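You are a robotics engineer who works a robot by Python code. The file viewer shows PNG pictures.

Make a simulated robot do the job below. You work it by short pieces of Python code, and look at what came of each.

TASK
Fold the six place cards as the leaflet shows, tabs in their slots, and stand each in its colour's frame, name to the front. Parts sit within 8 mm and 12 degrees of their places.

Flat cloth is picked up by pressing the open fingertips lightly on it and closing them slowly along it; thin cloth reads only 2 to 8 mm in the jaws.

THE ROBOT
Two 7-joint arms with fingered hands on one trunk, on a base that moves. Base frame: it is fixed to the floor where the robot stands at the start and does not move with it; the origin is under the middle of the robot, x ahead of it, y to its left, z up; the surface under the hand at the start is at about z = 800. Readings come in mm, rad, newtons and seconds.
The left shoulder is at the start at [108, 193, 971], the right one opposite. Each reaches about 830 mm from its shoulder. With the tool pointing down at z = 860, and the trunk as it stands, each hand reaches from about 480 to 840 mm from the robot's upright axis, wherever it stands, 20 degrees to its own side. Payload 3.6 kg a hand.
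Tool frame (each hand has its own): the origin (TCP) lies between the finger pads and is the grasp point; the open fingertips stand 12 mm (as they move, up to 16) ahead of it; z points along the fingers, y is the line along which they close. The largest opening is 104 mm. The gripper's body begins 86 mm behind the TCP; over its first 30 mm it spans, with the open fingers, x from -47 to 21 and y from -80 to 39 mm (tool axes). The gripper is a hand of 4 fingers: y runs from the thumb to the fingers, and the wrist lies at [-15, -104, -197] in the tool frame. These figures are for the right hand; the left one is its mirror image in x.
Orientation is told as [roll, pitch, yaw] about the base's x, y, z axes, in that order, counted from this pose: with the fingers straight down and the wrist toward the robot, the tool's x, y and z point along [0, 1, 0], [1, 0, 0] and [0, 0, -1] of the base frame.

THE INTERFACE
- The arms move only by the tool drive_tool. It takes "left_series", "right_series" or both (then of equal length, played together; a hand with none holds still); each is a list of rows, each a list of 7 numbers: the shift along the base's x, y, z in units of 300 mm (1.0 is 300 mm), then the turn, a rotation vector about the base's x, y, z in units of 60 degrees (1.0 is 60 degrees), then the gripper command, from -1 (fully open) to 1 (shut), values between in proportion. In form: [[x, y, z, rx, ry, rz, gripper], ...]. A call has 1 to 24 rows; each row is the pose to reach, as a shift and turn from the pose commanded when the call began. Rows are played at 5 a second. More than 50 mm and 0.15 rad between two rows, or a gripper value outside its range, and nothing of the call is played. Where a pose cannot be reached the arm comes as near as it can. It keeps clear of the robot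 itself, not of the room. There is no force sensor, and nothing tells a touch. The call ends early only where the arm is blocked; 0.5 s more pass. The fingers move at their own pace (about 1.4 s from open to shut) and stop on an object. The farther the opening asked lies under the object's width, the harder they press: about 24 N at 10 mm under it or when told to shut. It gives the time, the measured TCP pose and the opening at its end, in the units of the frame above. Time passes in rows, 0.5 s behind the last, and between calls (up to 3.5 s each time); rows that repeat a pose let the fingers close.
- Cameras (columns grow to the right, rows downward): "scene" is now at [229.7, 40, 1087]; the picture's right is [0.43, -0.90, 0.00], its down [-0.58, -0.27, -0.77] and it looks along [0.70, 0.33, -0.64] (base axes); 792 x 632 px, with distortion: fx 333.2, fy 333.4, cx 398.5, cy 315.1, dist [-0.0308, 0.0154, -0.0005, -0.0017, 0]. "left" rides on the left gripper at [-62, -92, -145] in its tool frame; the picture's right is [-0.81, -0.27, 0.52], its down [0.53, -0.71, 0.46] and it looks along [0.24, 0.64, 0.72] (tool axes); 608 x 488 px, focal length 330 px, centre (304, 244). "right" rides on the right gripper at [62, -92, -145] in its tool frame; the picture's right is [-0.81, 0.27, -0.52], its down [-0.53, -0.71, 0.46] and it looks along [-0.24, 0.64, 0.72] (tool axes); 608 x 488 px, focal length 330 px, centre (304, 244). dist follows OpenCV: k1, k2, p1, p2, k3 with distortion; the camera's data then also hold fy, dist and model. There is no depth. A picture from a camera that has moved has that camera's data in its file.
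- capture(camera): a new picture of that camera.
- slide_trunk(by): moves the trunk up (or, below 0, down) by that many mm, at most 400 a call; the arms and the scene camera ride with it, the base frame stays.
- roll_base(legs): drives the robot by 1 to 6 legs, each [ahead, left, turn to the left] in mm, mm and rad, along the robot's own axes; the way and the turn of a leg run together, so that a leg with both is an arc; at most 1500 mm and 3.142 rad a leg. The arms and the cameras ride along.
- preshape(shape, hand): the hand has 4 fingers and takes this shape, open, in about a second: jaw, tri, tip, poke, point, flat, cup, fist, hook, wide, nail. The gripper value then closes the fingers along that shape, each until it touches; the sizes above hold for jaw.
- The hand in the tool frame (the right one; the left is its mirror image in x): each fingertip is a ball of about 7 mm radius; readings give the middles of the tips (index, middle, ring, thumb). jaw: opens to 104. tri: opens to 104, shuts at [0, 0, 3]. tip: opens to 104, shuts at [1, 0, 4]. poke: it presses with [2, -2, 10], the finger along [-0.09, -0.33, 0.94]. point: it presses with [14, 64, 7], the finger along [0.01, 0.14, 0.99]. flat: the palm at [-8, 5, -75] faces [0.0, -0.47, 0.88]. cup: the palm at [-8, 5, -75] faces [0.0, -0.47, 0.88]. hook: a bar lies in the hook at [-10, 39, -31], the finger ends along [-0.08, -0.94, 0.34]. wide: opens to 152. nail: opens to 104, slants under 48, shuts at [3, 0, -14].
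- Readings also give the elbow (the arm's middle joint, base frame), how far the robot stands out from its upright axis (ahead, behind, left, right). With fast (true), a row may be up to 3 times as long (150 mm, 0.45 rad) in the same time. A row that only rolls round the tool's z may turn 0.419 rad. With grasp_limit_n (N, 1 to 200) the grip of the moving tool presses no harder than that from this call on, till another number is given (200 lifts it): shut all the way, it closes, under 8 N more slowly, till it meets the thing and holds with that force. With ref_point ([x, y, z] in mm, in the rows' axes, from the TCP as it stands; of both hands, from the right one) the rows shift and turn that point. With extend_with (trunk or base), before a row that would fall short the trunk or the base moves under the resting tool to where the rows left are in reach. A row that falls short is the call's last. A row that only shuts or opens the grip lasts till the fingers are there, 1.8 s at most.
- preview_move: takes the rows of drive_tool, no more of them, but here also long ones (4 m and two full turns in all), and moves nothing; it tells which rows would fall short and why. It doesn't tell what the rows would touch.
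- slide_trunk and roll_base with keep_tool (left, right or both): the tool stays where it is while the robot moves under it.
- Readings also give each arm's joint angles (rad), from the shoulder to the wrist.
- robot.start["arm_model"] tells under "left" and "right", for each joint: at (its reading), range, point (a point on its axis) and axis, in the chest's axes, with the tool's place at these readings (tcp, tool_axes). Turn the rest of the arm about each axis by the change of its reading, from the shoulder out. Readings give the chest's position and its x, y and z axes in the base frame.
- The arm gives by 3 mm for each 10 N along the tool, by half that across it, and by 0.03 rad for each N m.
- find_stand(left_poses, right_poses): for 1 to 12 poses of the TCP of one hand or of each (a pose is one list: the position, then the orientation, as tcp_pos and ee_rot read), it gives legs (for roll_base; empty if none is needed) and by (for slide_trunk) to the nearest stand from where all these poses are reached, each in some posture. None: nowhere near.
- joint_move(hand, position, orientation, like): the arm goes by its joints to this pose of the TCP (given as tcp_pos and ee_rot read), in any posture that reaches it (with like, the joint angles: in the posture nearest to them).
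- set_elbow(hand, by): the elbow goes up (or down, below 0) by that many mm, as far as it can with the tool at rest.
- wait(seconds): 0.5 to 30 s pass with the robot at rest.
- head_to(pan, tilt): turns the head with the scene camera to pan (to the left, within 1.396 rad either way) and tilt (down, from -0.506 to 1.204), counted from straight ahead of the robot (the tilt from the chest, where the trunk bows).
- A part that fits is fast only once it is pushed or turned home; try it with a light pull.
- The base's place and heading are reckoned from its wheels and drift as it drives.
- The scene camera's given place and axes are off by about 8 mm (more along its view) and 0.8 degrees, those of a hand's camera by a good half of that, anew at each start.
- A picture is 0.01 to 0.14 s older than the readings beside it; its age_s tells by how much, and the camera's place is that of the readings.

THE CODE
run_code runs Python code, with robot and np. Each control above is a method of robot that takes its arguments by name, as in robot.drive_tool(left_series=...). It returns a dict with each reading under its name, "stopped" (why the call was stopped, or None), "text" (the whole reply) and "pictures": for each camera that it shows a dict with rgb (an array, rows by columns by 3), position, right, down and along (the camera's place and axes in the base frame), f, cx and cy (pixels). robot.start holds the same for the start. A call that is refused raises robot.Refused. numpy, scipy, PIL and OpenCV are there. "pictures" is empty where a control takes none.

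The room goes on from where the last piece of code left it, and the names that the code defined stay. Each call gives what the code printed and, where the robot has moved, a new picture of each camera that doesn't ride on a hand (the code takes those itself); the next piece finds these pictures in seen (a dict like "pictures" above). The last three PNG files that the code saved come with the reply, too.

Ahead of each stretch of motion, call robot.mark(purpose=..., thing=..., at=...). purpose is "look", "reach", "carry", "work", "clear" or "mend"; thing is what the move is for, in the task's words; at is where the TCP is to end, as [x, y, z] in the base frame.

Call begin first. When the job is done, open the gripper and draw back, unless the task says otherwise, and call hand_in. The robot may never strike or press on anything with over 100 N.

Request:
begin()

```text
The code runs in /workdir/runs/start0.
time_s: 0.0
left_tcp_pos: [430.9, 389.3, 1098.9]
left_ee_rot: [0.001, -0.001, 0.0]
left_opening: 103.8
left_shape: jaw
left_fingertips: [[-6.0, 58.2, 2.8], [10.8, 59.3, 3.2], [27.9, 59.8, 1.2], [0.9, -58.7, 2.6]]
left_joint angles: [2.822, 1.262, -1.052, 1.674, 1.593, -2.011, 0.41]
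left_elbow: [203.3, 481.2, 1046.3]
right_tcp_pos: [452.0, -31.8, 1062.3]
right_ee_rot: [0.001, 0.001, 0.0]
right_opening: 103.8
right_shape: jaw
right_fingertips: [[5.4, 57.6, 3.2], [-11.4, 59.3, 4.5], [-28.6, 58.1, -0.3], [0.4, -58.7, 2.1]]
right_joint angles: [2.742, 0.428, -1.087, 1.874, 1.546, -2.011, 1.405]
right_elbow: [360.5, -298.2, 1117.6]
trunk travel left (down, up): [-200.0, 336.0]
robot x, y, heading: [-1.5, -0.1, 0.001]
stands out: [528.0, 297.0, 548.0, 368.0]
chest position: [92.3, 0.1, 982.8]
chest axes: [[0.7722, 0.0, -0.6354], [0.0, 1.0, 0.0], [0.6354, 0.0, 0.7722]]
head pan, tilt: [0.443, 0.691]
at 0 s; pictures: scene
```

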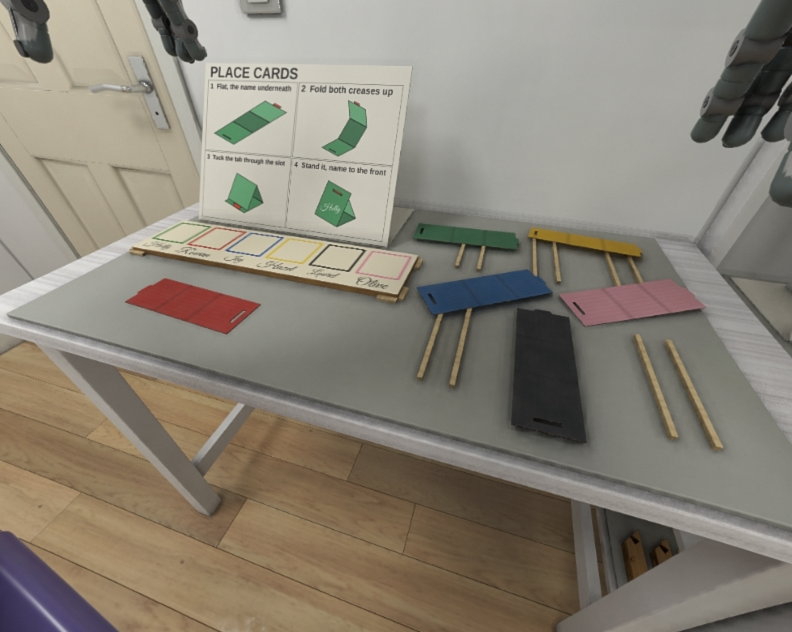

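```python
from PIL import Image
import numpy as np, cv2, json
print(robot.start.keys())
print(robot.start['text'])
print(robot.start['arm_model'])
p=robot.start['pictures']['scene']
print({k:v for k,v in p.items() if k!='rgb'})
im=Image.fromarray(p['rgb'])
im.crop((190,55,420,255)).resize((1380,1200),Image.LANCZOS).save('a.png')
im.crop((400,200,740,470)).resize((1360,1080),Image.LANCZOS).save('b.png')
im.crop((110,200,440,350)).resize((1650,750),Image.LANCZOS).save('c.png')
```

```text
dict_keys(['stopped', 'text', 'time_s', 'left_tcp_pos', 'left_ee_rot', 'left_opening', 'left_shape', 'left_fingertips', 'left_joint angles', 'left_elbow', 'right_tcp_pos', 'right_ee_rot', 'right_opening', 'right_shape', 'right_fingertips', 'right_joint angles', 'right_elbow', 'trunk travel left (down, up)', 'robot x, y, heading', 'stands out', 'chest position', 'chest axes', 'head pan, tilt', 'pictures', 'arm_model'])
time_s: 0.0
left_tcp_pos: [430.9, 389.3, 1098.9]
left_ee_rot: [0.001, -0.001, 0.0]
left_opening: 103.8
left_shape: jaw
left_fingertips: [[-6.0, 58.2, 2.8], [10.8, 59.3, 3.2], [27.9, 59.8, 1.2], [0.9, -58.7, 2.6]]
left_joint angles: [2.822, 1.262, -1.052, 1.674, 1.593, -2.011, 0.41]
left_elbow: [203.3, 481.2, 1046.3]
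right_tcp_pos: [452.0, -31.8, 1062.3]
right_ee_rot: [0.001, 0.001, 0.0]
right_opening: 103.8
right_shape: jaw
right_fingertips: [[5.4, 57.6, 3.2], [-11.4, 59.3, 4.5], [-28.6, 58.1, -0.3], [0.4, -58.7, 2.1]]
right_joint angles: [2.742, 0.428, -1.087, 1.874, 1.546, -2.011, 1.405]
right_elbow: [360.5, -298.2, 1117.6]
trunk travel left (down, up): [-200.0, 336.0]
robot x, y, heading: [-1.5, -0.1, 0.001]
stands out: [528.0, 297.0, 548.0, 368.0]
chest position: [92.3, 0.1, 982.8]
chest axes: [[0.7722, 0.0, -0.6354], [0.0, 1.0, 0.0], [0.6354, 0.0, 0.7722]]
head pan, tilt: [0.443, 0.691]
{'left': {'at': [2.82202, 1.26152, -1.05226, 1.67429, 1.59261, -2.0101, 0.41068], 'range': [[-1.15192, 2.96706], [-0.40143, 2.56563], [-2.56563, 2.56563], [0.03491, 2.51327], [-2.86234, 2.86234], [-2.00713, 2.00713], [-3.00197, 3.00197]], 'point': [[20.0, 124.6, 0.0], [20.0, 192.6, 0.0], [29.0, 281.8, 27.1], [43.7, 482.1, 117.6], [25.6, 475.6, 212.4], [-17.3, 404.8, 389.8], [36.2, 404.8, 376.9]], 'axis': [[0.0, -1.0, 0.0], [-0.9494, 0.0, 0.3142], [-0.0956, -0.9525, -0.289], [0.9729, -0.1509, 0.1753], [0.2193, 0.3615, -0.9062], [-0.0946, -0.9166, -0.3885], [-0.9721, 0.001, 0.2344]], 'slides': [False, False, False, False, False, False, False], 'tcp': [188.6, 389.6, 303.9], 'tool_axes': [[0.0011, 1.0, 0.0004], [0.7722, -0.0011, 0.6353], [0.6353, -0.0004, -0.7722]]}, 'right': {'at': [2.74156, 0.4283, -1.08717, 1.87483, 1.54671, -2.0101, 1.40516], 'range': [[-1.15192, 2.96706], [-0.40143, 2.56563], [-2.56563, 2.56563], [0.03491, 2.51327], [-2.86234, 2.86234], [-2.00713, 2.00713], [-3.00197, 3.00197]], 'point': [[20.0, -124.6, 0.0], [20.0, -192.6, 0.0], [53.2, -231.5, 78.4], [122.2, -298.7, 276.6], [94.7, -220.9, 327.0], [20.7, -46.1, 375.0], [74.2, -46.1, 362.1]], 'axis': [[0.0, -1.0, 0.0], [0.9211,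 0.0, -0.3894], [0.3543, -0.4153, 0.8379], [-0.8906, -0.423, 0.1669], [-0.3781, 0.8928, 0.245], [0.2311, -0.1652, 0.9588], [0.9721, -0.0003, -0.2344]], 'slides': [False, False, False, False, False, False, False], 'tcp': [226.7, -31.2, 289.0], 'tool_axes': [[0.0004, 1.0, 0.0002], [0.7723, -0.0004, 0.6353], [0.6353, -0.0001, -0.7723]]}}
{'position': array([ 229.7,   40. , 1087. ]), 'right': array([ 0.4282, -0.9037,  0.    ]), 'down': array([-0.5761, -0.273 , -0.7704]), 'along': array([ 0.6962,  0.3299, -0.6375]), 'f': 333.2, 'cx': 398.5, 'cy': 315.1, 'fy': 333.4, 'dist': array([-0.0308,  0.0154, -0.0005, -0.0017,  0.    ]), 'model': 'radial', 'age_s': 0.027}
at 0 s; pictures: a.png, b.png, c.png
```

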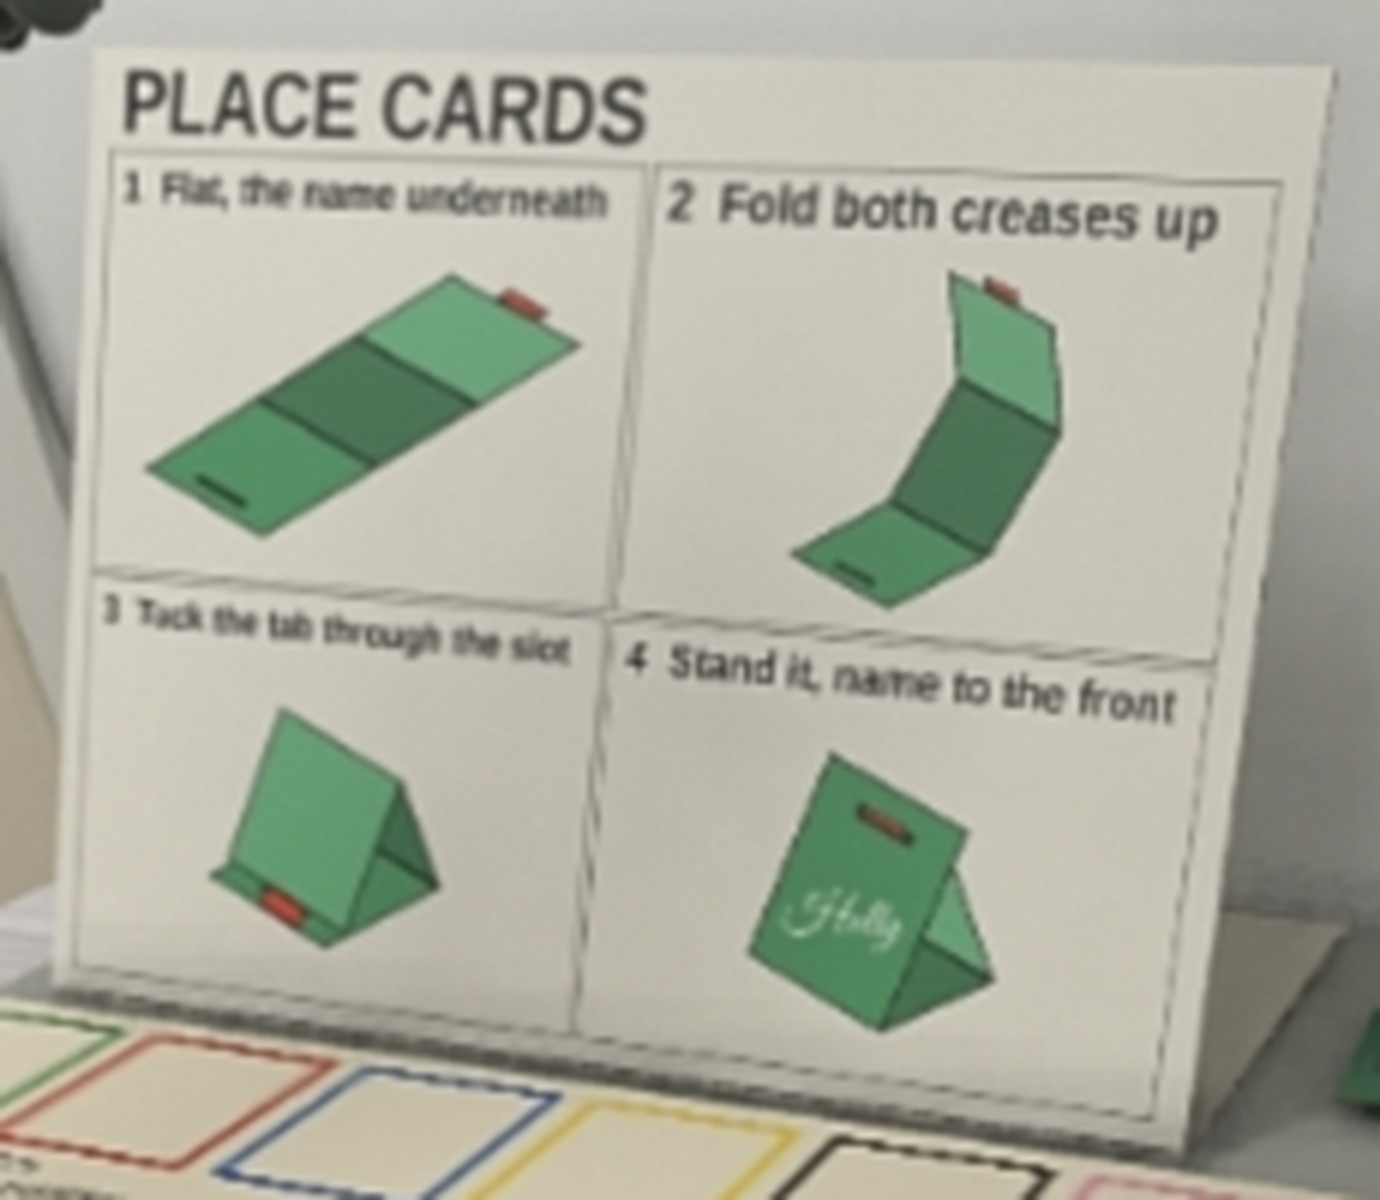

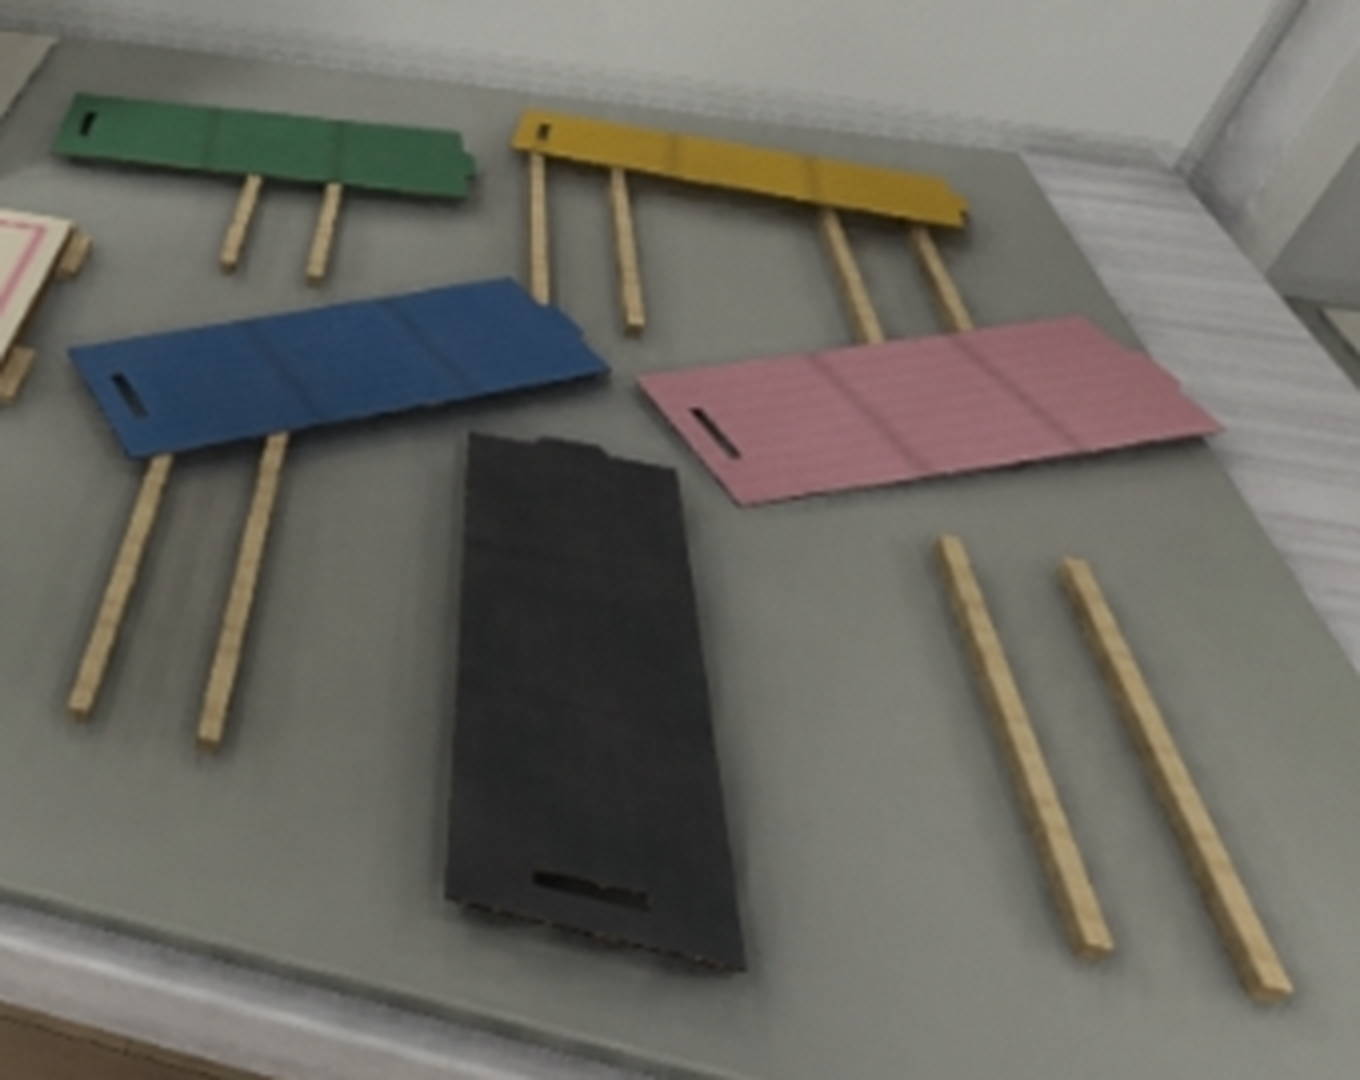

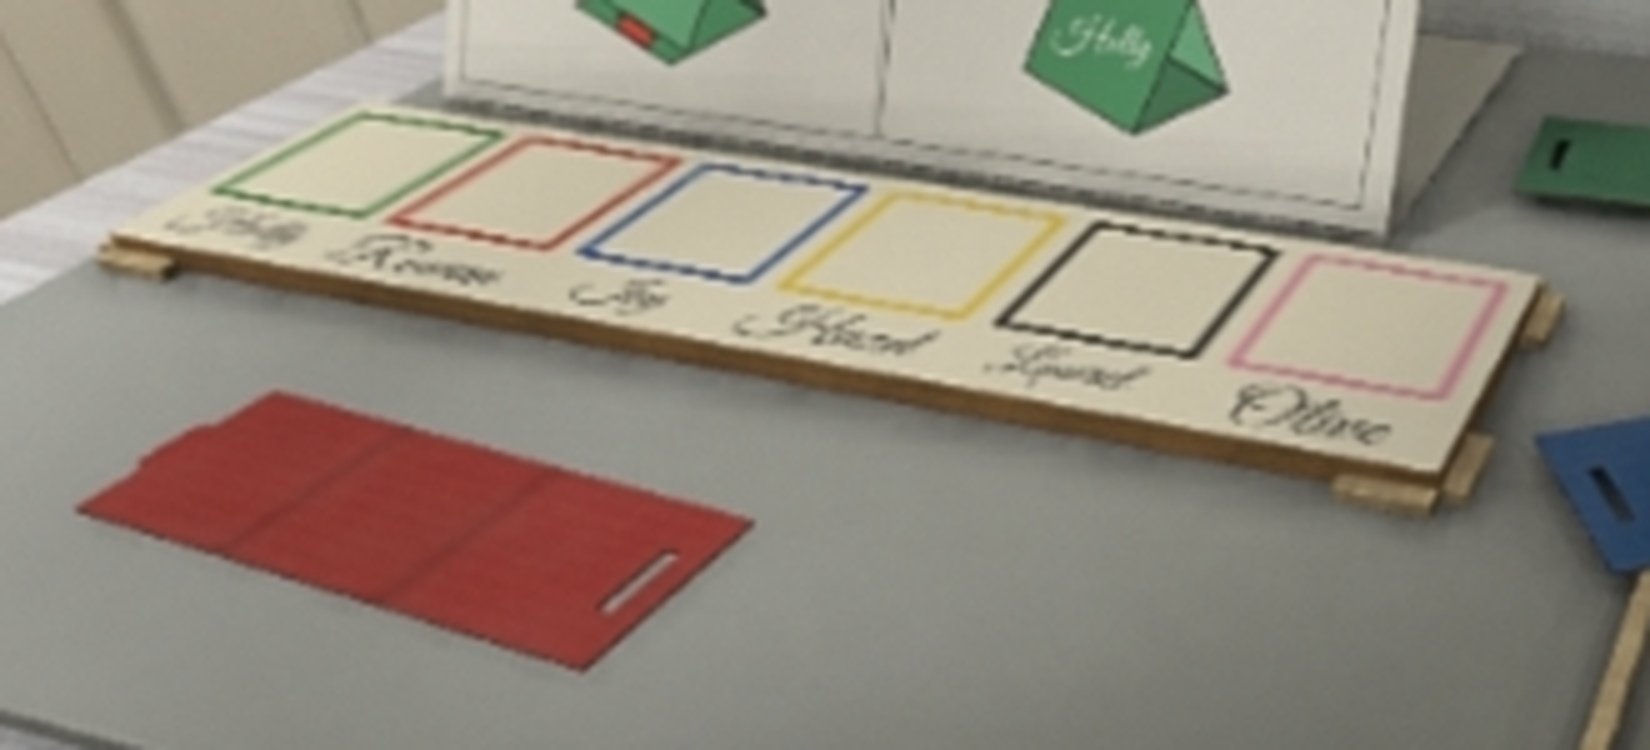

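```python
def cap(c):
    r=robot.capture(camera=c)
    return r['pictures'][c]
L0=cap('left'); R0=cap('right'); S0=cap('scene')
for n,p in (('L',L0),('R',R0)):
    print({k:v for k,v in p.items() if k!='rgb'})
    Image.fromarray(p['rgb']).resize((1216,976),Image.LANCZOS).save(n+'.png')
```

```text
{'position': array([ 340.5,  326.7, 1243. ]), 'right': array([-0.2747, -0.8105, -0.5173]), 'down': array([-0.7115,  0.5332, -0.4576]), 'along': array([ 0.6467,  0.2423, -0.7232]), 'f': 329.5, 'cx': 304.0, 'cy': 244.0, 'age_s': 0.025}
{'position': array([ 360.4,   30.1, 1208.8]), 'right': array([ 0.2734, -0.811 ,  0.5172]), 'down': array([-0.7137, -0.5315, -0.4561]), 'along': array([ 0.6448, -0.2445, -0.7242]), 'f': 329.5, 'cx': 304.0, 'cy': 244.0, 'age_s': 0.027}
at 0 s; pictures: L.png, R.png
```

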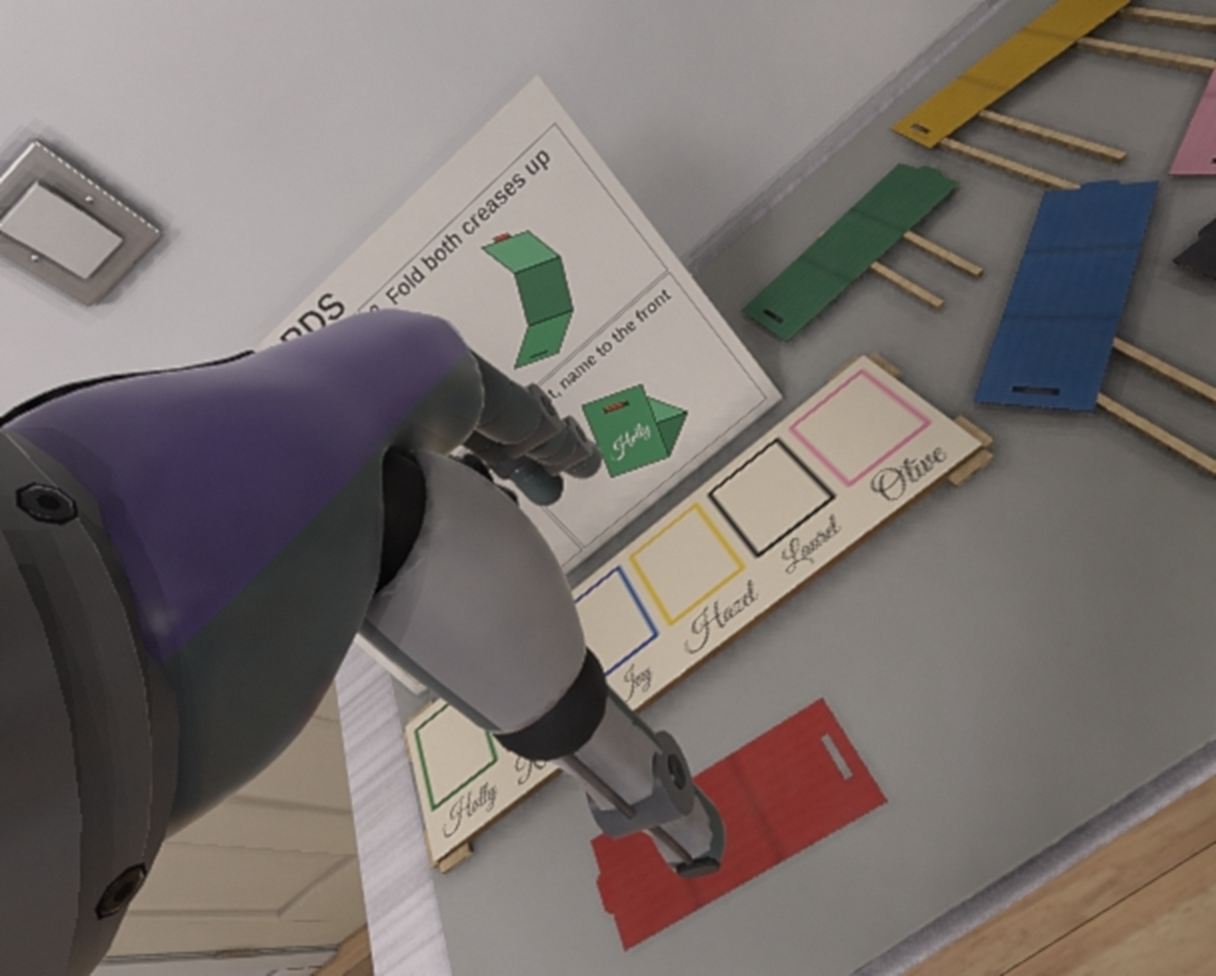

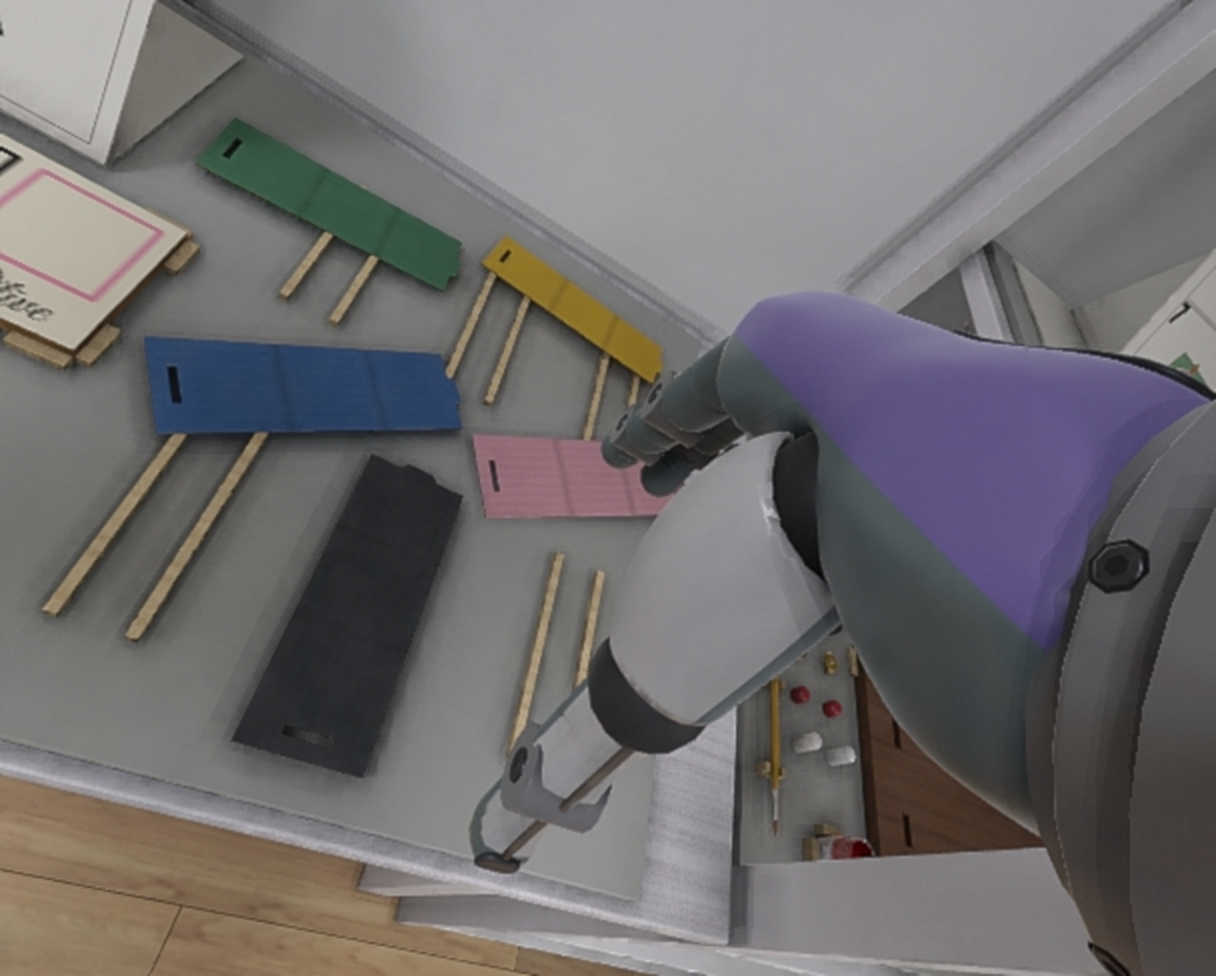

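```python
def ray(p,u,v):
    if 'dist' in p and p.get('dist') is not None:
        K=np.array([[p['f'],0,p['cx']],[0,p.get('fy',p['f']),p['cy']],[0,0,1.]])
        xy=cv2.undistortPoints(np.array([[[u,v]]],float),K,np.array(p['dist'],float))[0,0]
    else:
        xy=np.array([(u-p['cx'])/p['f'],(v-p['cy'])/p['f']])
    d=np.array(p['along'])+xy[0]*np.array(p['right'])+xy[1]*np.array(p['down'])
    return np.array(p['position'],float),d/np.linalg.norm(d)
def proj(p,X):
    X=np.atleast_2d(np.array(X,float))-np.array(p['position'])
    c=np.stack([X@np.array(p['right']),X@np.array(p['down']),X@np.array(p['along'])],1)
    K=np.array([[p['f'],0,p['cx']],[0,p.get('fy',p['f']),p['cy']],[0,0,1.]])
    d=np.array(p['dist'],float) if 'dist' in p else np.zeros(5)
    uv,_=cv2.projectPoints(c,np.zeros(3),np.zeros(3),K,d)
    return uv[:,0,:]
def onz(p,u,v,z):
    o,d=ray(p,u,v); return o+d*(z-o[2])/d[2]
def tri(obs):
    A=np.zeros((3,3));b=np.zeros(3);rs=[]
    for p,u,v in obs:
        o,d=ray(p,u,v);M=np.eye(3)-np.outer(d,d);A+=M;b+=M@o;rs.append((o,M))
    X=np.linalg.solve(A,b)
    return X,[float(np.linalg.norm(M@(X-o))) for o,M in rs]
def zoom(p,box,s,name,pts=None,grid=True,gam=1.0):
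    from PIL import ImageDraw
    rgb=p['rgb'] if isinstance(p,dict) else p
    if gam!=1.0: rgb=(255*(rgb/255.)**gam).astype(np.uint8)
    x0,y0,x1,y1=box
    im=Image.fromarray(rgb).crop(box).resize((int((x1-x0)*s),int((y1-y0)*s)),Image.BICUBIC)
    d=ImageDraw.Draw(im)
    if grid:
        st=10 if s>=6 else (20 if s>=3 else 50)
        for x in range((x0//st+1)*st,x1,st):
            X=(x-x0+0.5)*s; d.line([(X,0),(X,8)],fill=(255,255,0)); d.text((X+2,8),str(x),fill=(255,255,0))
        for y in range((y0//st+1)*st,y1,st):
            Y=(y-y0+0.5)*s; d.line([(0,Y),(8,Y)],fill=(255,255,0)); d.text((10,Y-5),str(y),fill=(255,255,0))
    if pts is not None:
        for (u,v) in pts:
            X=(u-x0+0.5)*s;Y=(v-y0+0.5)*s
            d.line([(X-5,Y),(X+5,Y)],fill=(0,255,255));d.line([(X,Y-5),(X,Y+5)],fill=(0,255,255))
    im.save(name)
S=robot.start['pictures']['scene']
# rough picks (2x images -> px)
h=lambda x,y:(x/2-0.25,y/2-0.25)
bb=lambda x,y:(400+x/4-0.5,200+y/4-0.5)
cc=lambda x,y:(110+x/5-0.5,200+y/5-0.5)
pts={
'blue slot-far':[(S,*bb(68,349)),(L0,*h(976,401)),(R0,*h(145,337))],
'blue slot-near':[(S,*bb(130,458)),(L0,*h(1094,410)),(R0,*h(158,433))],
'blue tab-far':[(S,*bb(511,277)),(L0,*h(1045,186)),(R0,*h(442,354))],
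'blue tab-near':[(S,*bb(610,371)),(L0,*h(1158,182)),(R0,*h(461,429))],
'green slot-far':[(S,*bb(77,93)),(L0,*h(744,312)),(R0,*h(234,118))],
'green slot-near':[(S,*bb(53,153)),(L0,*h(788,339)),(R0,*h(197,163))],
'green tab-far':[(S,*bb(460,130)),(L0,*h(899,164)),(R0,*h(461,242))],
'green tab-near':[(S,*bb(466,197)),(L0,*h(957,182)),(R0,*h(442,289))],
'yellow slot-far':[(S,*bb(525,110)),(L0,*h(892,128)),(R0,*h(504,236))],
'yellow slot-near':[(S,*bb(512,147)),(L0,*h(931,148)),(R0,*h(482,263))],
'pink slot-far':[(S,*bb(636,381)),(L0,*h(1171,173)),(R0,*h(473,435))],
'pink slot-near':[(S,*bb(742,504)),(R0,*h(487,517))],
'black slot-l':[(S,*bb(445,897)),(R0,*h(233,740))],
'black slot-r':[(S,*bb(745,968)),(R0,*h(362,776))],
'black tab-l':[(S,*bb(470,433)),(L0,*h(1174,263)),(R0,*h(372,455))],
'black tab-r':[(S,*bb(677,469)),(R0,*h(462,494))],
'red slot-far':[(S,*cc(755,521)),(L0,*h(823,698))],
'red slot-near':[(S,*cc(584,670)),(L0,*h(887,801))],
'red tab-near':[(S,*cc(77,511)),(L0,*h(626,950))],
'stick1':[(S,*bb(80,712)),(R0,*h(51,610))],
'stick2':[(S,*bb(209,742)),(R0,*h(134,635))],
'board near right':[(S,*cc(1440,472)),(L0,*h(988,447)),(R0,*h(74,350))],
'board far right':[(S,*cc(1540,277)),(L0,*h(864,355)),(R0,*h(188,232))],
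}
for k,o in pts.items():
    X,e=tri(o);print(k,X.round(1),np.round(e,1))
```

```text
blue slot-far [608.2 199.6 809.7] [10.7  0.7 11.3]
blue slot-near [557.8 155.2 810.1] [ 9.9  1.1 10.4]
blue tab-far [738.7  56.4 807.2] [ 9.2  4.4 10. ]
blue tab-near [685.1  13.4 806.3] [8.5 2.5 9.3]
green slot-far [821.9 285.9 808.1] [11.9  1.  12.6]
green slot-near [759.  271.2 807.6] [12.   1.7 12.7]
green tab-far [866.9 101.1 805.9] [ 9.8  1.5 10.7]
green tab-near [802.3  87.  805.3] [10.5  2.7 11.3]
yellow slot-far [922.3  76.1 799.5] [10.  3. 11.]
yellow slot-near [858.3  75.3 806.7] [10.   1.8 11.1]
pink slot-far [687.1   3.2 804.4] [8.5 2.9 9.5]
pink slot-near [636.1 -35.8 795.9] [8. 8.]
black slot-l [430.7  27.2 814.7] [7.8 7.8]
black slot-r [440.1 -37.6 815.5] [7. 7.]
black tab-l [621.7  54.1 808. ] [8.7 0.9 9.3]
black tab-r [636.9 -12.  802.8] [9.3 9.3]
red slot-far [489.  390.  788.3] [3.6 3.6]
red slot-near [419.8 385.  788.7] [3.8 3.8]
red tab-near [405.6 580.9 787.4] [4.6 4.6]
stick1 [450.4 129.6 809.1] [10.4 10.4]
stick2 [456.3  94.3 807.9] [9.7 9.7]
board near right [573.  215.  814.2] [11.1  1.8 11.5]
board far right [695.5 234.4 811.2] [10.9  1.2 11.7]
at 0 s; pictures: none, as the robot has not moved
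```

```python
import time, os, scipy
print(os.cpu_count(), scipy.__version__)
zoom(R0,(0,40,340,400),4,'a.png',gam=0.7)
zoom(S,(400,205,730,460),4.5,'b.png',gam=0.7)
zoom(L0,(360,0,608,260),5.5,'c.png',gam=0.7)
```

```text
2 1.16.1
at 0 s; pictures: a.png, b.png, c.png
```

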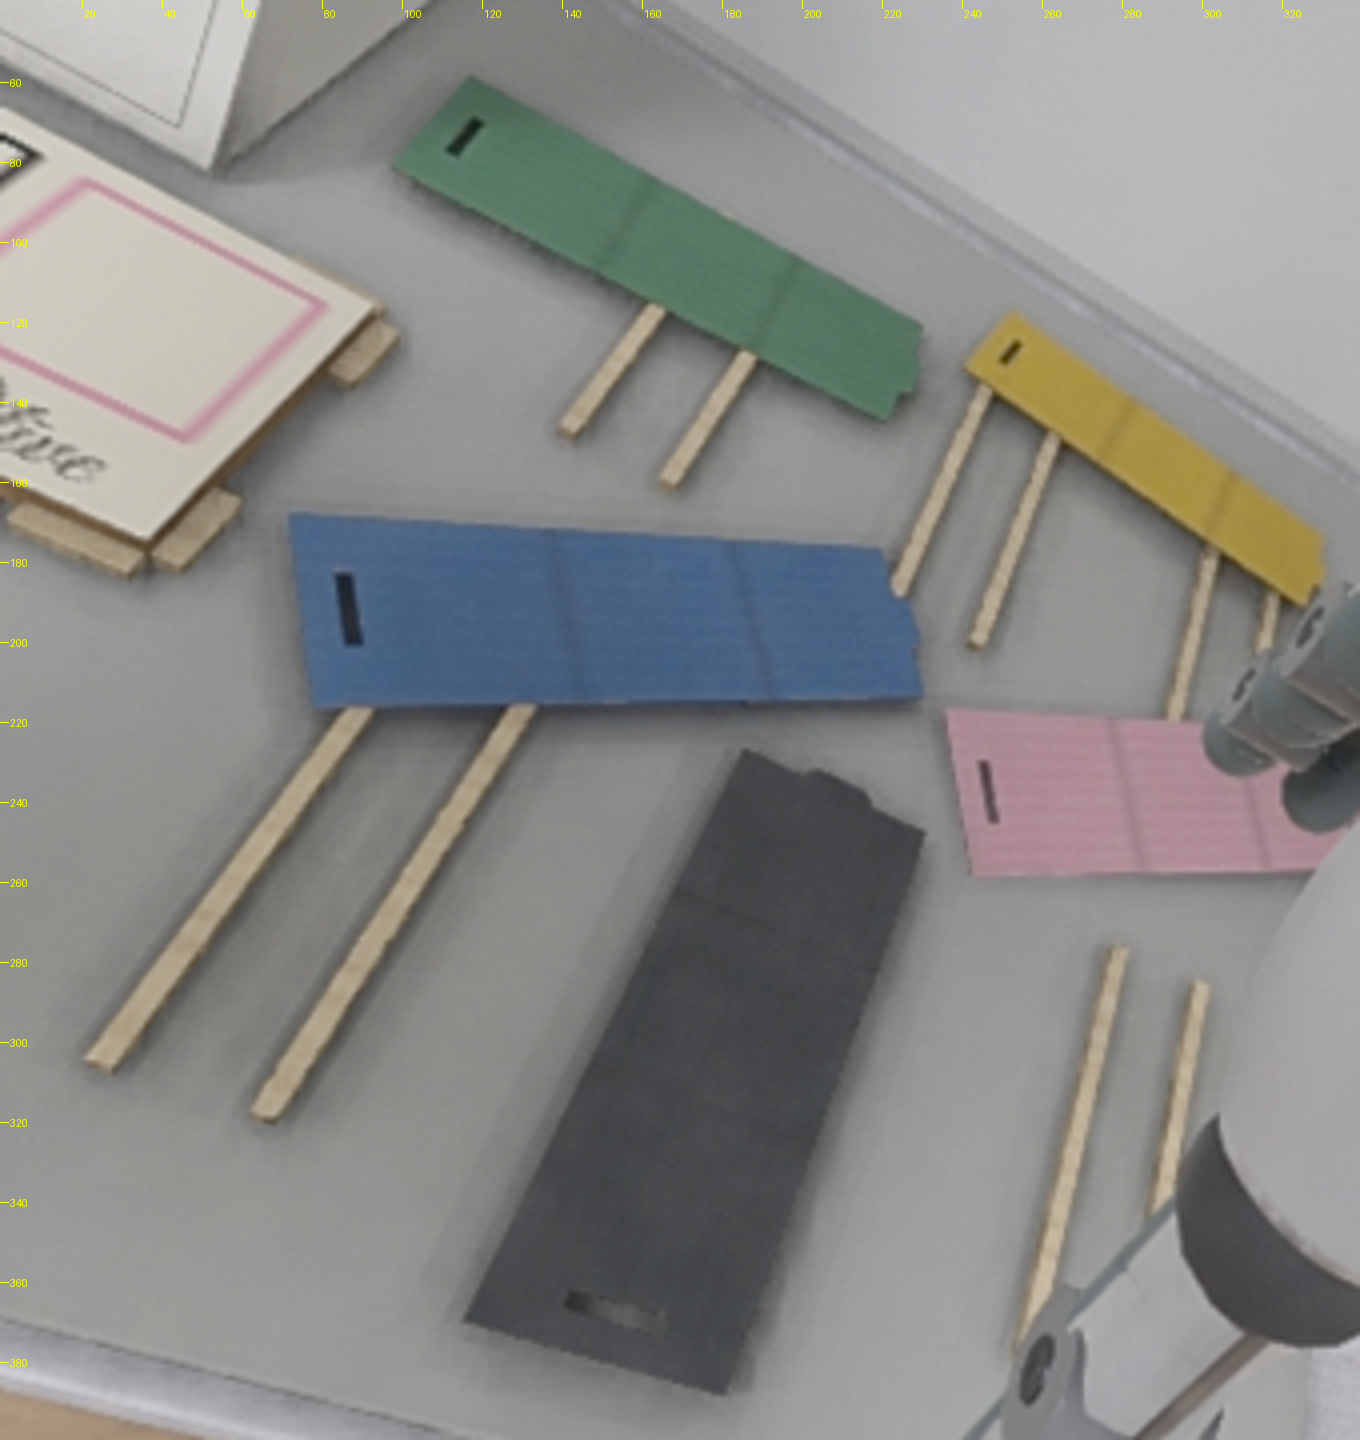

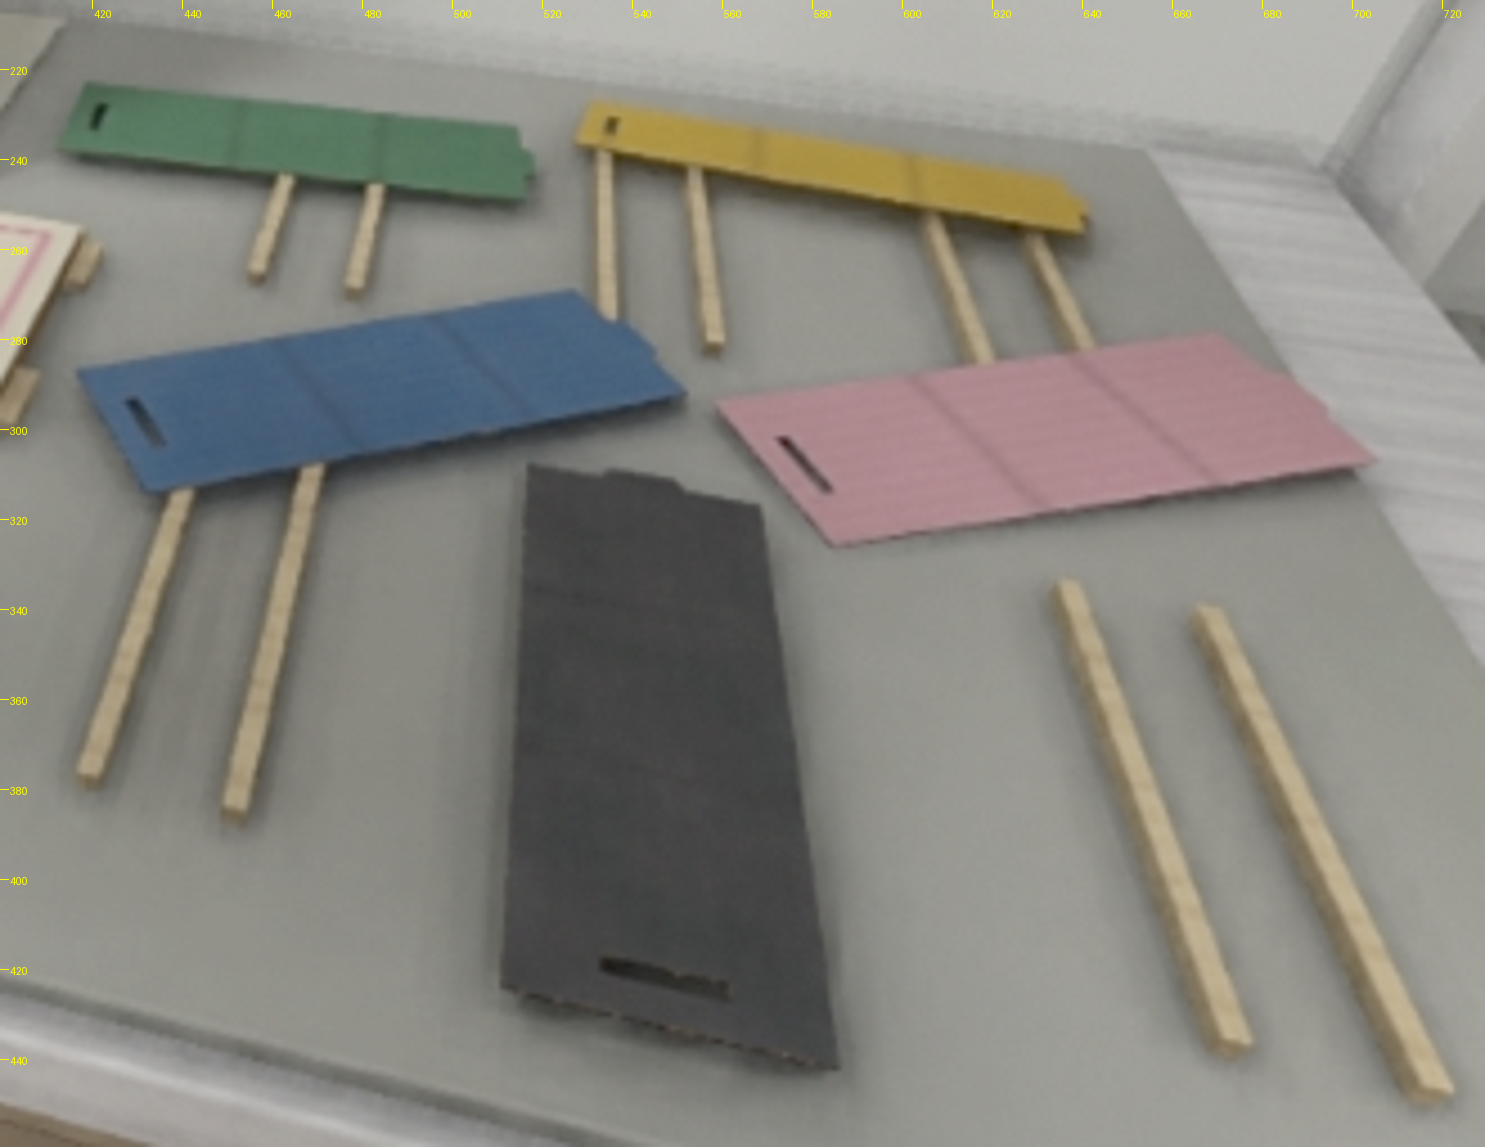

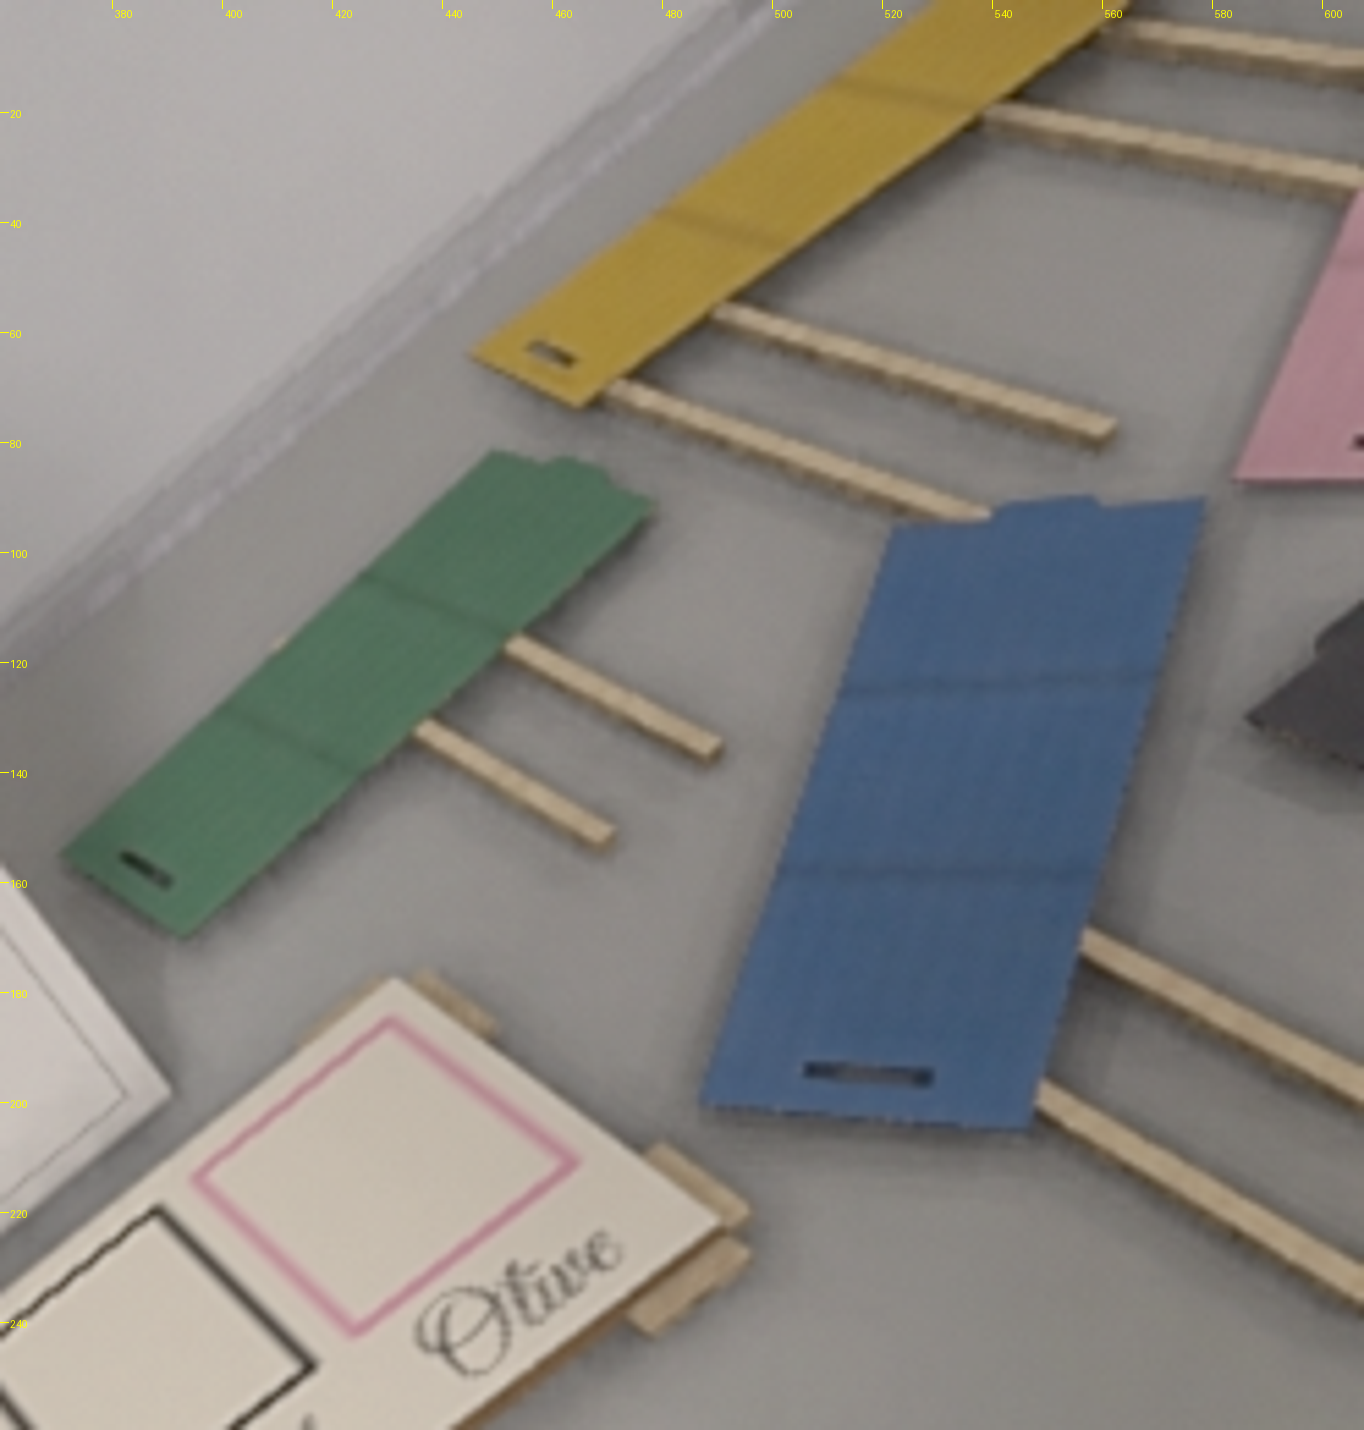

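```python
from scipy.spatial.transform import Rotation as Rot
from scipy.optimize import least_squares
np.set_printoptions(suppress=True,linewidth=160,precision=3)
zr=lambda x,y:('R0',0+x/4-.5,40+y/4-.5)
zs=lambda x,y:('S',400+x/4.5-.5,205+y/4.5-.5)
zl=lambda x,y:('L0',360+x/5.5-.5,0+y/5.5-.5)
hl=lambda x,y:('L0',x/2-.5,y/2-.5)
sc=lambda x,y:('S',110+x/5-.5,200+y/5-.5)
OBS={
'g_sf':[zr(470,74),zs(85,83),zl(61,854)],'g_sn':[zr(391,166),zs(59,150),zl(183,938)],
'g_tf':[zr(925,324),zs(517,126),zl(493,449)],'g_tn':[zr(886,420),zs(526,200),zl(658,502)],
'y_sf':[zr(1011,311),zs(591,100),zl(468,352)],'y_sn':[zr(964,366),zs(575,143),zl(580,407)],
'y_tf':[zr(1326,537),zs(1062,178)],'y_tn':[zr(1305,607),zs(1087,234)],
'b_sf':[zr(289,513),zs(77,371),zl(700,1103)],'b_sn':[zr(314,708),zs(147,492),zl(1031,1129)],
'b_tf':[zr(882,549),zs(574,289),zl(890,524)],'b_tn':[zr(923,697),zs(687,394),zl(1207,497)],
'p_sf':[zr(946,709),zs(715,404),zl(1234,481)],'p_sn':[zr(973,875),zs(835,546)],
'k_tl':[zr(743,748),zs(527,463),zl(1244,717)],'k_tr':[zr(925,831),zs(761,506)],
'k_sl':[zr(463,1321),zs(501,986)],'k_sr':[zr(727,1395),zs(838,1067)],
'bd_nr':[zr(148,539),zl(720,1221),sc(1440,472)],'bd_fr':[zr(377,305),zl(394,976),sc(1540,277)],
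'pf_fl':[zr(84,176),zl(190,1178),sc(1308,253)],'pf_fr':[zr(330,305),zl(391,1013),sc(1510,284)],
'pf_nr':[zr(187,444),zl(582,1162),sc(1445,401)],'pf_nl':[zl(354,1340),sc(1227,362)],
'r_sf':[sc(755,521),hl(823,698)],'r_sn':[sc(584,670),hl(887,801)],'r_tn':[sc(77,511),hl(626,950)],
'bd_nl':[sc(110,236),hl(432,866)],
'leaf_tr':[('S',190+1333/6-.5,55+68/6-.5),hl(539,75)],
'leaf_br':[zr(214,172),zl(171,1092),('S',190+1186/6-.5,55+1153/6-.5)],
}
PICS={'S':S,'L0':L0,'R0':R0}; CAMOF={'S':'scene','L0':'left','R0':'right'}
def corr(p,c):
    # c: 3 shift (camera axes) + 3 rotvec (camera axes)
    R=np.stack([p['right'],p['down'],p['along']],1)
    U,_,Vt=np.linalg.svd(R);R=U@Vt
    q=dict(p); q['position']=np.array(p['position'])+R@c[:3]
    R2=R@Rot.from_rotvec(c[3:6]).as_matrix()
    q['right'],q['down'],q['along']=R2.T
    if len(c)>6:
        q['f']=p['f']*(1+c[6])
        if 'fy' in p: q['fy']=p['fy']*(1+c[6])
    return q
names=list(OBS)
X0=np.array([tri([(PICS[n],u,v) for n,u,v in OBS[k]])[0] for k in names])
cams=['scene','left','right']
sig={'scene':[4,4,7,.008,.008,.008],'left':[2.5,2.5,4,.005,.005,.005],'right':[2.5,2.5,4,.005,.005,.005]}
def res(x):
    C={c:x[6*i:6*i+6] for i,c in enumerate(cams)};X=x[18:].reshape(-1,3)
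    P={n:corr(PICS[n],C[CAMOF[n]]) for n in PICS}
    r=[]
    for k,Xk in zip(names,X):
        for n,u,v in OBS[k]: r+=list((proj(P[n],Xk)[0]-[u,v])/0.4)
    for c in cams: r+=list(C[c]/sig[c])
    return np.array(r)
s=least_squares(res,np.r_[np.zeros(18),X0.ravel()],x_scale='jac')
CAL={c:s.x[6*i:6*i+6] for i,c in enumerate(cams)};XP=dict(zip(names,s.x[18:].reshape(-1,3)))
print(CAL, np.sqrt(np.mean(s.fun[:-18]**2))*.4)
for k in names: print(k,XP[k].round(1))
for a,b in [('g_sf','g_sn'),('g_tf','g_tn'),('b_sf','b_sn'),('b_tf','b_tn'),('k_sl','k_sr'),('r_sf','r_sn'),('b_sf','b_tf'),('b_sn','b_tn'),('g_sn','g_tn'),('k_sl','k_tl'),('k_sr','k_tr'),('r_sn','r_tn'),('pf_fl','pf_fr'),('pf_fr','pf_nr')]:
    print(a,b,np.linalg.norm(XP[a]-XP[b]).round(1))
```

```text
{'scene': array([-9.075, -4.297, -4.771,  0.01 , -0.005, -0.004]), 'left': array([-0.156, -0.471,  0.826, -0.   ,  0.   ,  0.004]), 'right': array([ 1.974,  2.333,  6.011, -0.001,  0.003, -0.006])} 0.18468486176932733
g_sf [815.1 286.8 816.3]
g_sn [752.  272.9 814.7]
g_tf [856.7 103.9 815.4]
g_tn [791.8  89.6 815.1]
y_sf [911.8  80.1 809.8]
y_sn [846.9  79.5 817.1]
y_tf [ 911.8 -106.9  813.6]
y_tn [ 847.7 -108.1  820.3]
b_sf [606.  201.8 814.8]
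b_sn [555.3 157.  815.4]
b_tf [732.   61.  814.3]
b_tn [679.7  17.3 815.1]
p_sf [682.9   8.  811.7]
p_sn [629.3 -31.4 807.3]
k_tl [619.2  57.7 815. ]
k_tr [629.8  -8.5 814.2]
k_sl [433.3  29.3 814.3]
k_sr [443.8 -37.1 814.2]
bd_nr [573.8 217.9 817.3]
bd_fr [691.  235.6 817.7]
pf_fl [668.1 312.5 819.7]
pf_fr [679.3 242.7 819. ]
pf_nr [606.3 232.2 818.5]
pf_nl [596.1 301.9 819. ]
r_sf [480.6 389.7 807.1]
r_sn [414.2 385.3 805.7]
r_tn [399.9 573.8 805.9]
bd_nl [501.4 715.  814.6]
leaf_tr [ 847.8  322.9 1070.2]
leaf_br [706.7 302.3 810.4]
g_sf g_sn 64.7
g_tf g_tn 66.5
b_sf b_sn 67.6
b_tf b_tn 68.1
k_sl k_sr 67.2
r_sf r_sn 66.5
b_sf b_tf 188.9
b_sn b_tn 187.0
g_sn g_tn 187.6
k_sl k_tl 188.1
k_sr k_tr 188.2
r_sn r_tn 189.1
pf_fl pf_fr 70.7
pf_fr pf_nr 73.7
at 0 s; pictures: none, as the robot has not moved
```

```python
def C(p,cam): return corr(p,CAL[cam])
def rect(p,O,ex,ey,xr,yr,s,gam=1.0,rgb=None):
    # plane view: columns along ex, rows along -ey
    xs=np.arange(xr[0],xr[1],1/s); ys=np.arange(yr[1],yr[0],-1/s)
    G=np.array(O)[None,None]+xs[None,:,None]*np.array(ex)+ys[:,None,None]*np.array(ey)
    X=G.reshape(-1,3)-p['position']
    z=X@p['along'];x=X@p['right']/z;y=X@p['down']/z
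    if 'dist' in p:
        k1,k2,p1,p2,k3=p['dist'];r2=x*x+y*y;f=1+k1*r2+k2*r2*r2
        x,y=x*f+2*p1*x*y+p2*(r2+2*x*x),y*f+p1*(r2+2*y*y)+2*p2*x*y
    u=(p['f']*x+p['cx']).reshape(G.shape[:2]).astype(np.float32);v=(p.get('fy',p['f'])*y+p['cy']).reshape(G.shape[:2]).astype(np.float32)
    u[z.reshape(u.shape)<0]=-1
    out=cv2.remap(p['rgb'] if rgb is None else rgb,u,v,cv2.INTER_CUBIC)
    if gam!=1: out=(255*(out/255.)**gam).astype(np.uint8)
    return out
def ticks(out,xr,yr,s,st=10,fx=lambda x:x,fy=lambda y:y):
    from PIL import ImageDraw
    im=Image.fromarray(out);d=ImageDraw.Draw(im)
    for x in np.arange(np.ceil(xr[0]/st)*st,xr[1],st):
        X=(x-xr[0])*s; d.line([(X,0),(X,10)],fill=(255,255,0)); d.text((X+2,8),'%d'%fx(x),fill=(255,255,0))
    for y in np.arange(np.ceil(yr[0]/st)*st,yr[1],st):
        Y=(yr[1]-y)*s; d.line([(0,Y),(10,Y)],fill=(255,255,0)); d.text((12,Y-5),'%d'%fy(y),fill=(255,255,0))
    return np.array(im)
def top(p,z,xr,yr,s,name,gam=1.0,st=20):
    out=rect(p,[0,0,z],[0,-1,0],[1,0,0],(-yr[1],-yr[0]),xr,s,gam)
    out=ticks(out,(-yr[1],-yr[0]),xr,s,st,fx=lambda x:-x)
    Image.fromarray(out).save(name)
Sc,Lc,Rc=C(S,'scene'),C(L0,'left'),C(R0,'right')
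top(Sc,815,(340,980),(-300,780),1.4,'a.png',st=50)
O=(XP['b_sf']+XP['b_sn'])/2;ex=(XP['b_tf']+XP['b_tn'])/2-O;ex/=np.linalg.norm(ex);ey=np.cross([0,0,1],ex)
outs=[ticks(rect(p,O,ex,ey,(-10,205),(-40,40),6,0.7),(-10,205),(-40,40),6) for p in (Sc,Lc,Rc)]
Image.fromarray(np.vstack(outs)).save('b.png')
O=(XP['r_sf']+XP['r_sn'])/2;ex=XP['r_tn']-XP['r_sn'];ex/=np.linalg.norm(ex);ey=np.cross([0,0,1],ex)
outs=[ticks(rect(p,O,ex,ey,(-10,205),(-40,40),6,0.7),(-10,205),(-40,40),6) for p in (Sc,Lc)]
O=(XP['k_sl']+XP['k_sr'])/2;ex=XP['k_tl']-XP['k_sl'];ex/=np.linalg.norm(ex);ey=np.cross([0,0,1],ex)
outs+=[ticks(rect(p,O,ex,ey,(-10,205),(-40,40),6,0.5),(-10,205),(-40,40),6) for p in (Rc,)]
Image.fromarray(np.vstack(outs)).save('c.png')
```

```text
at 0 s; pictures: a.png, b.png, c.png
```

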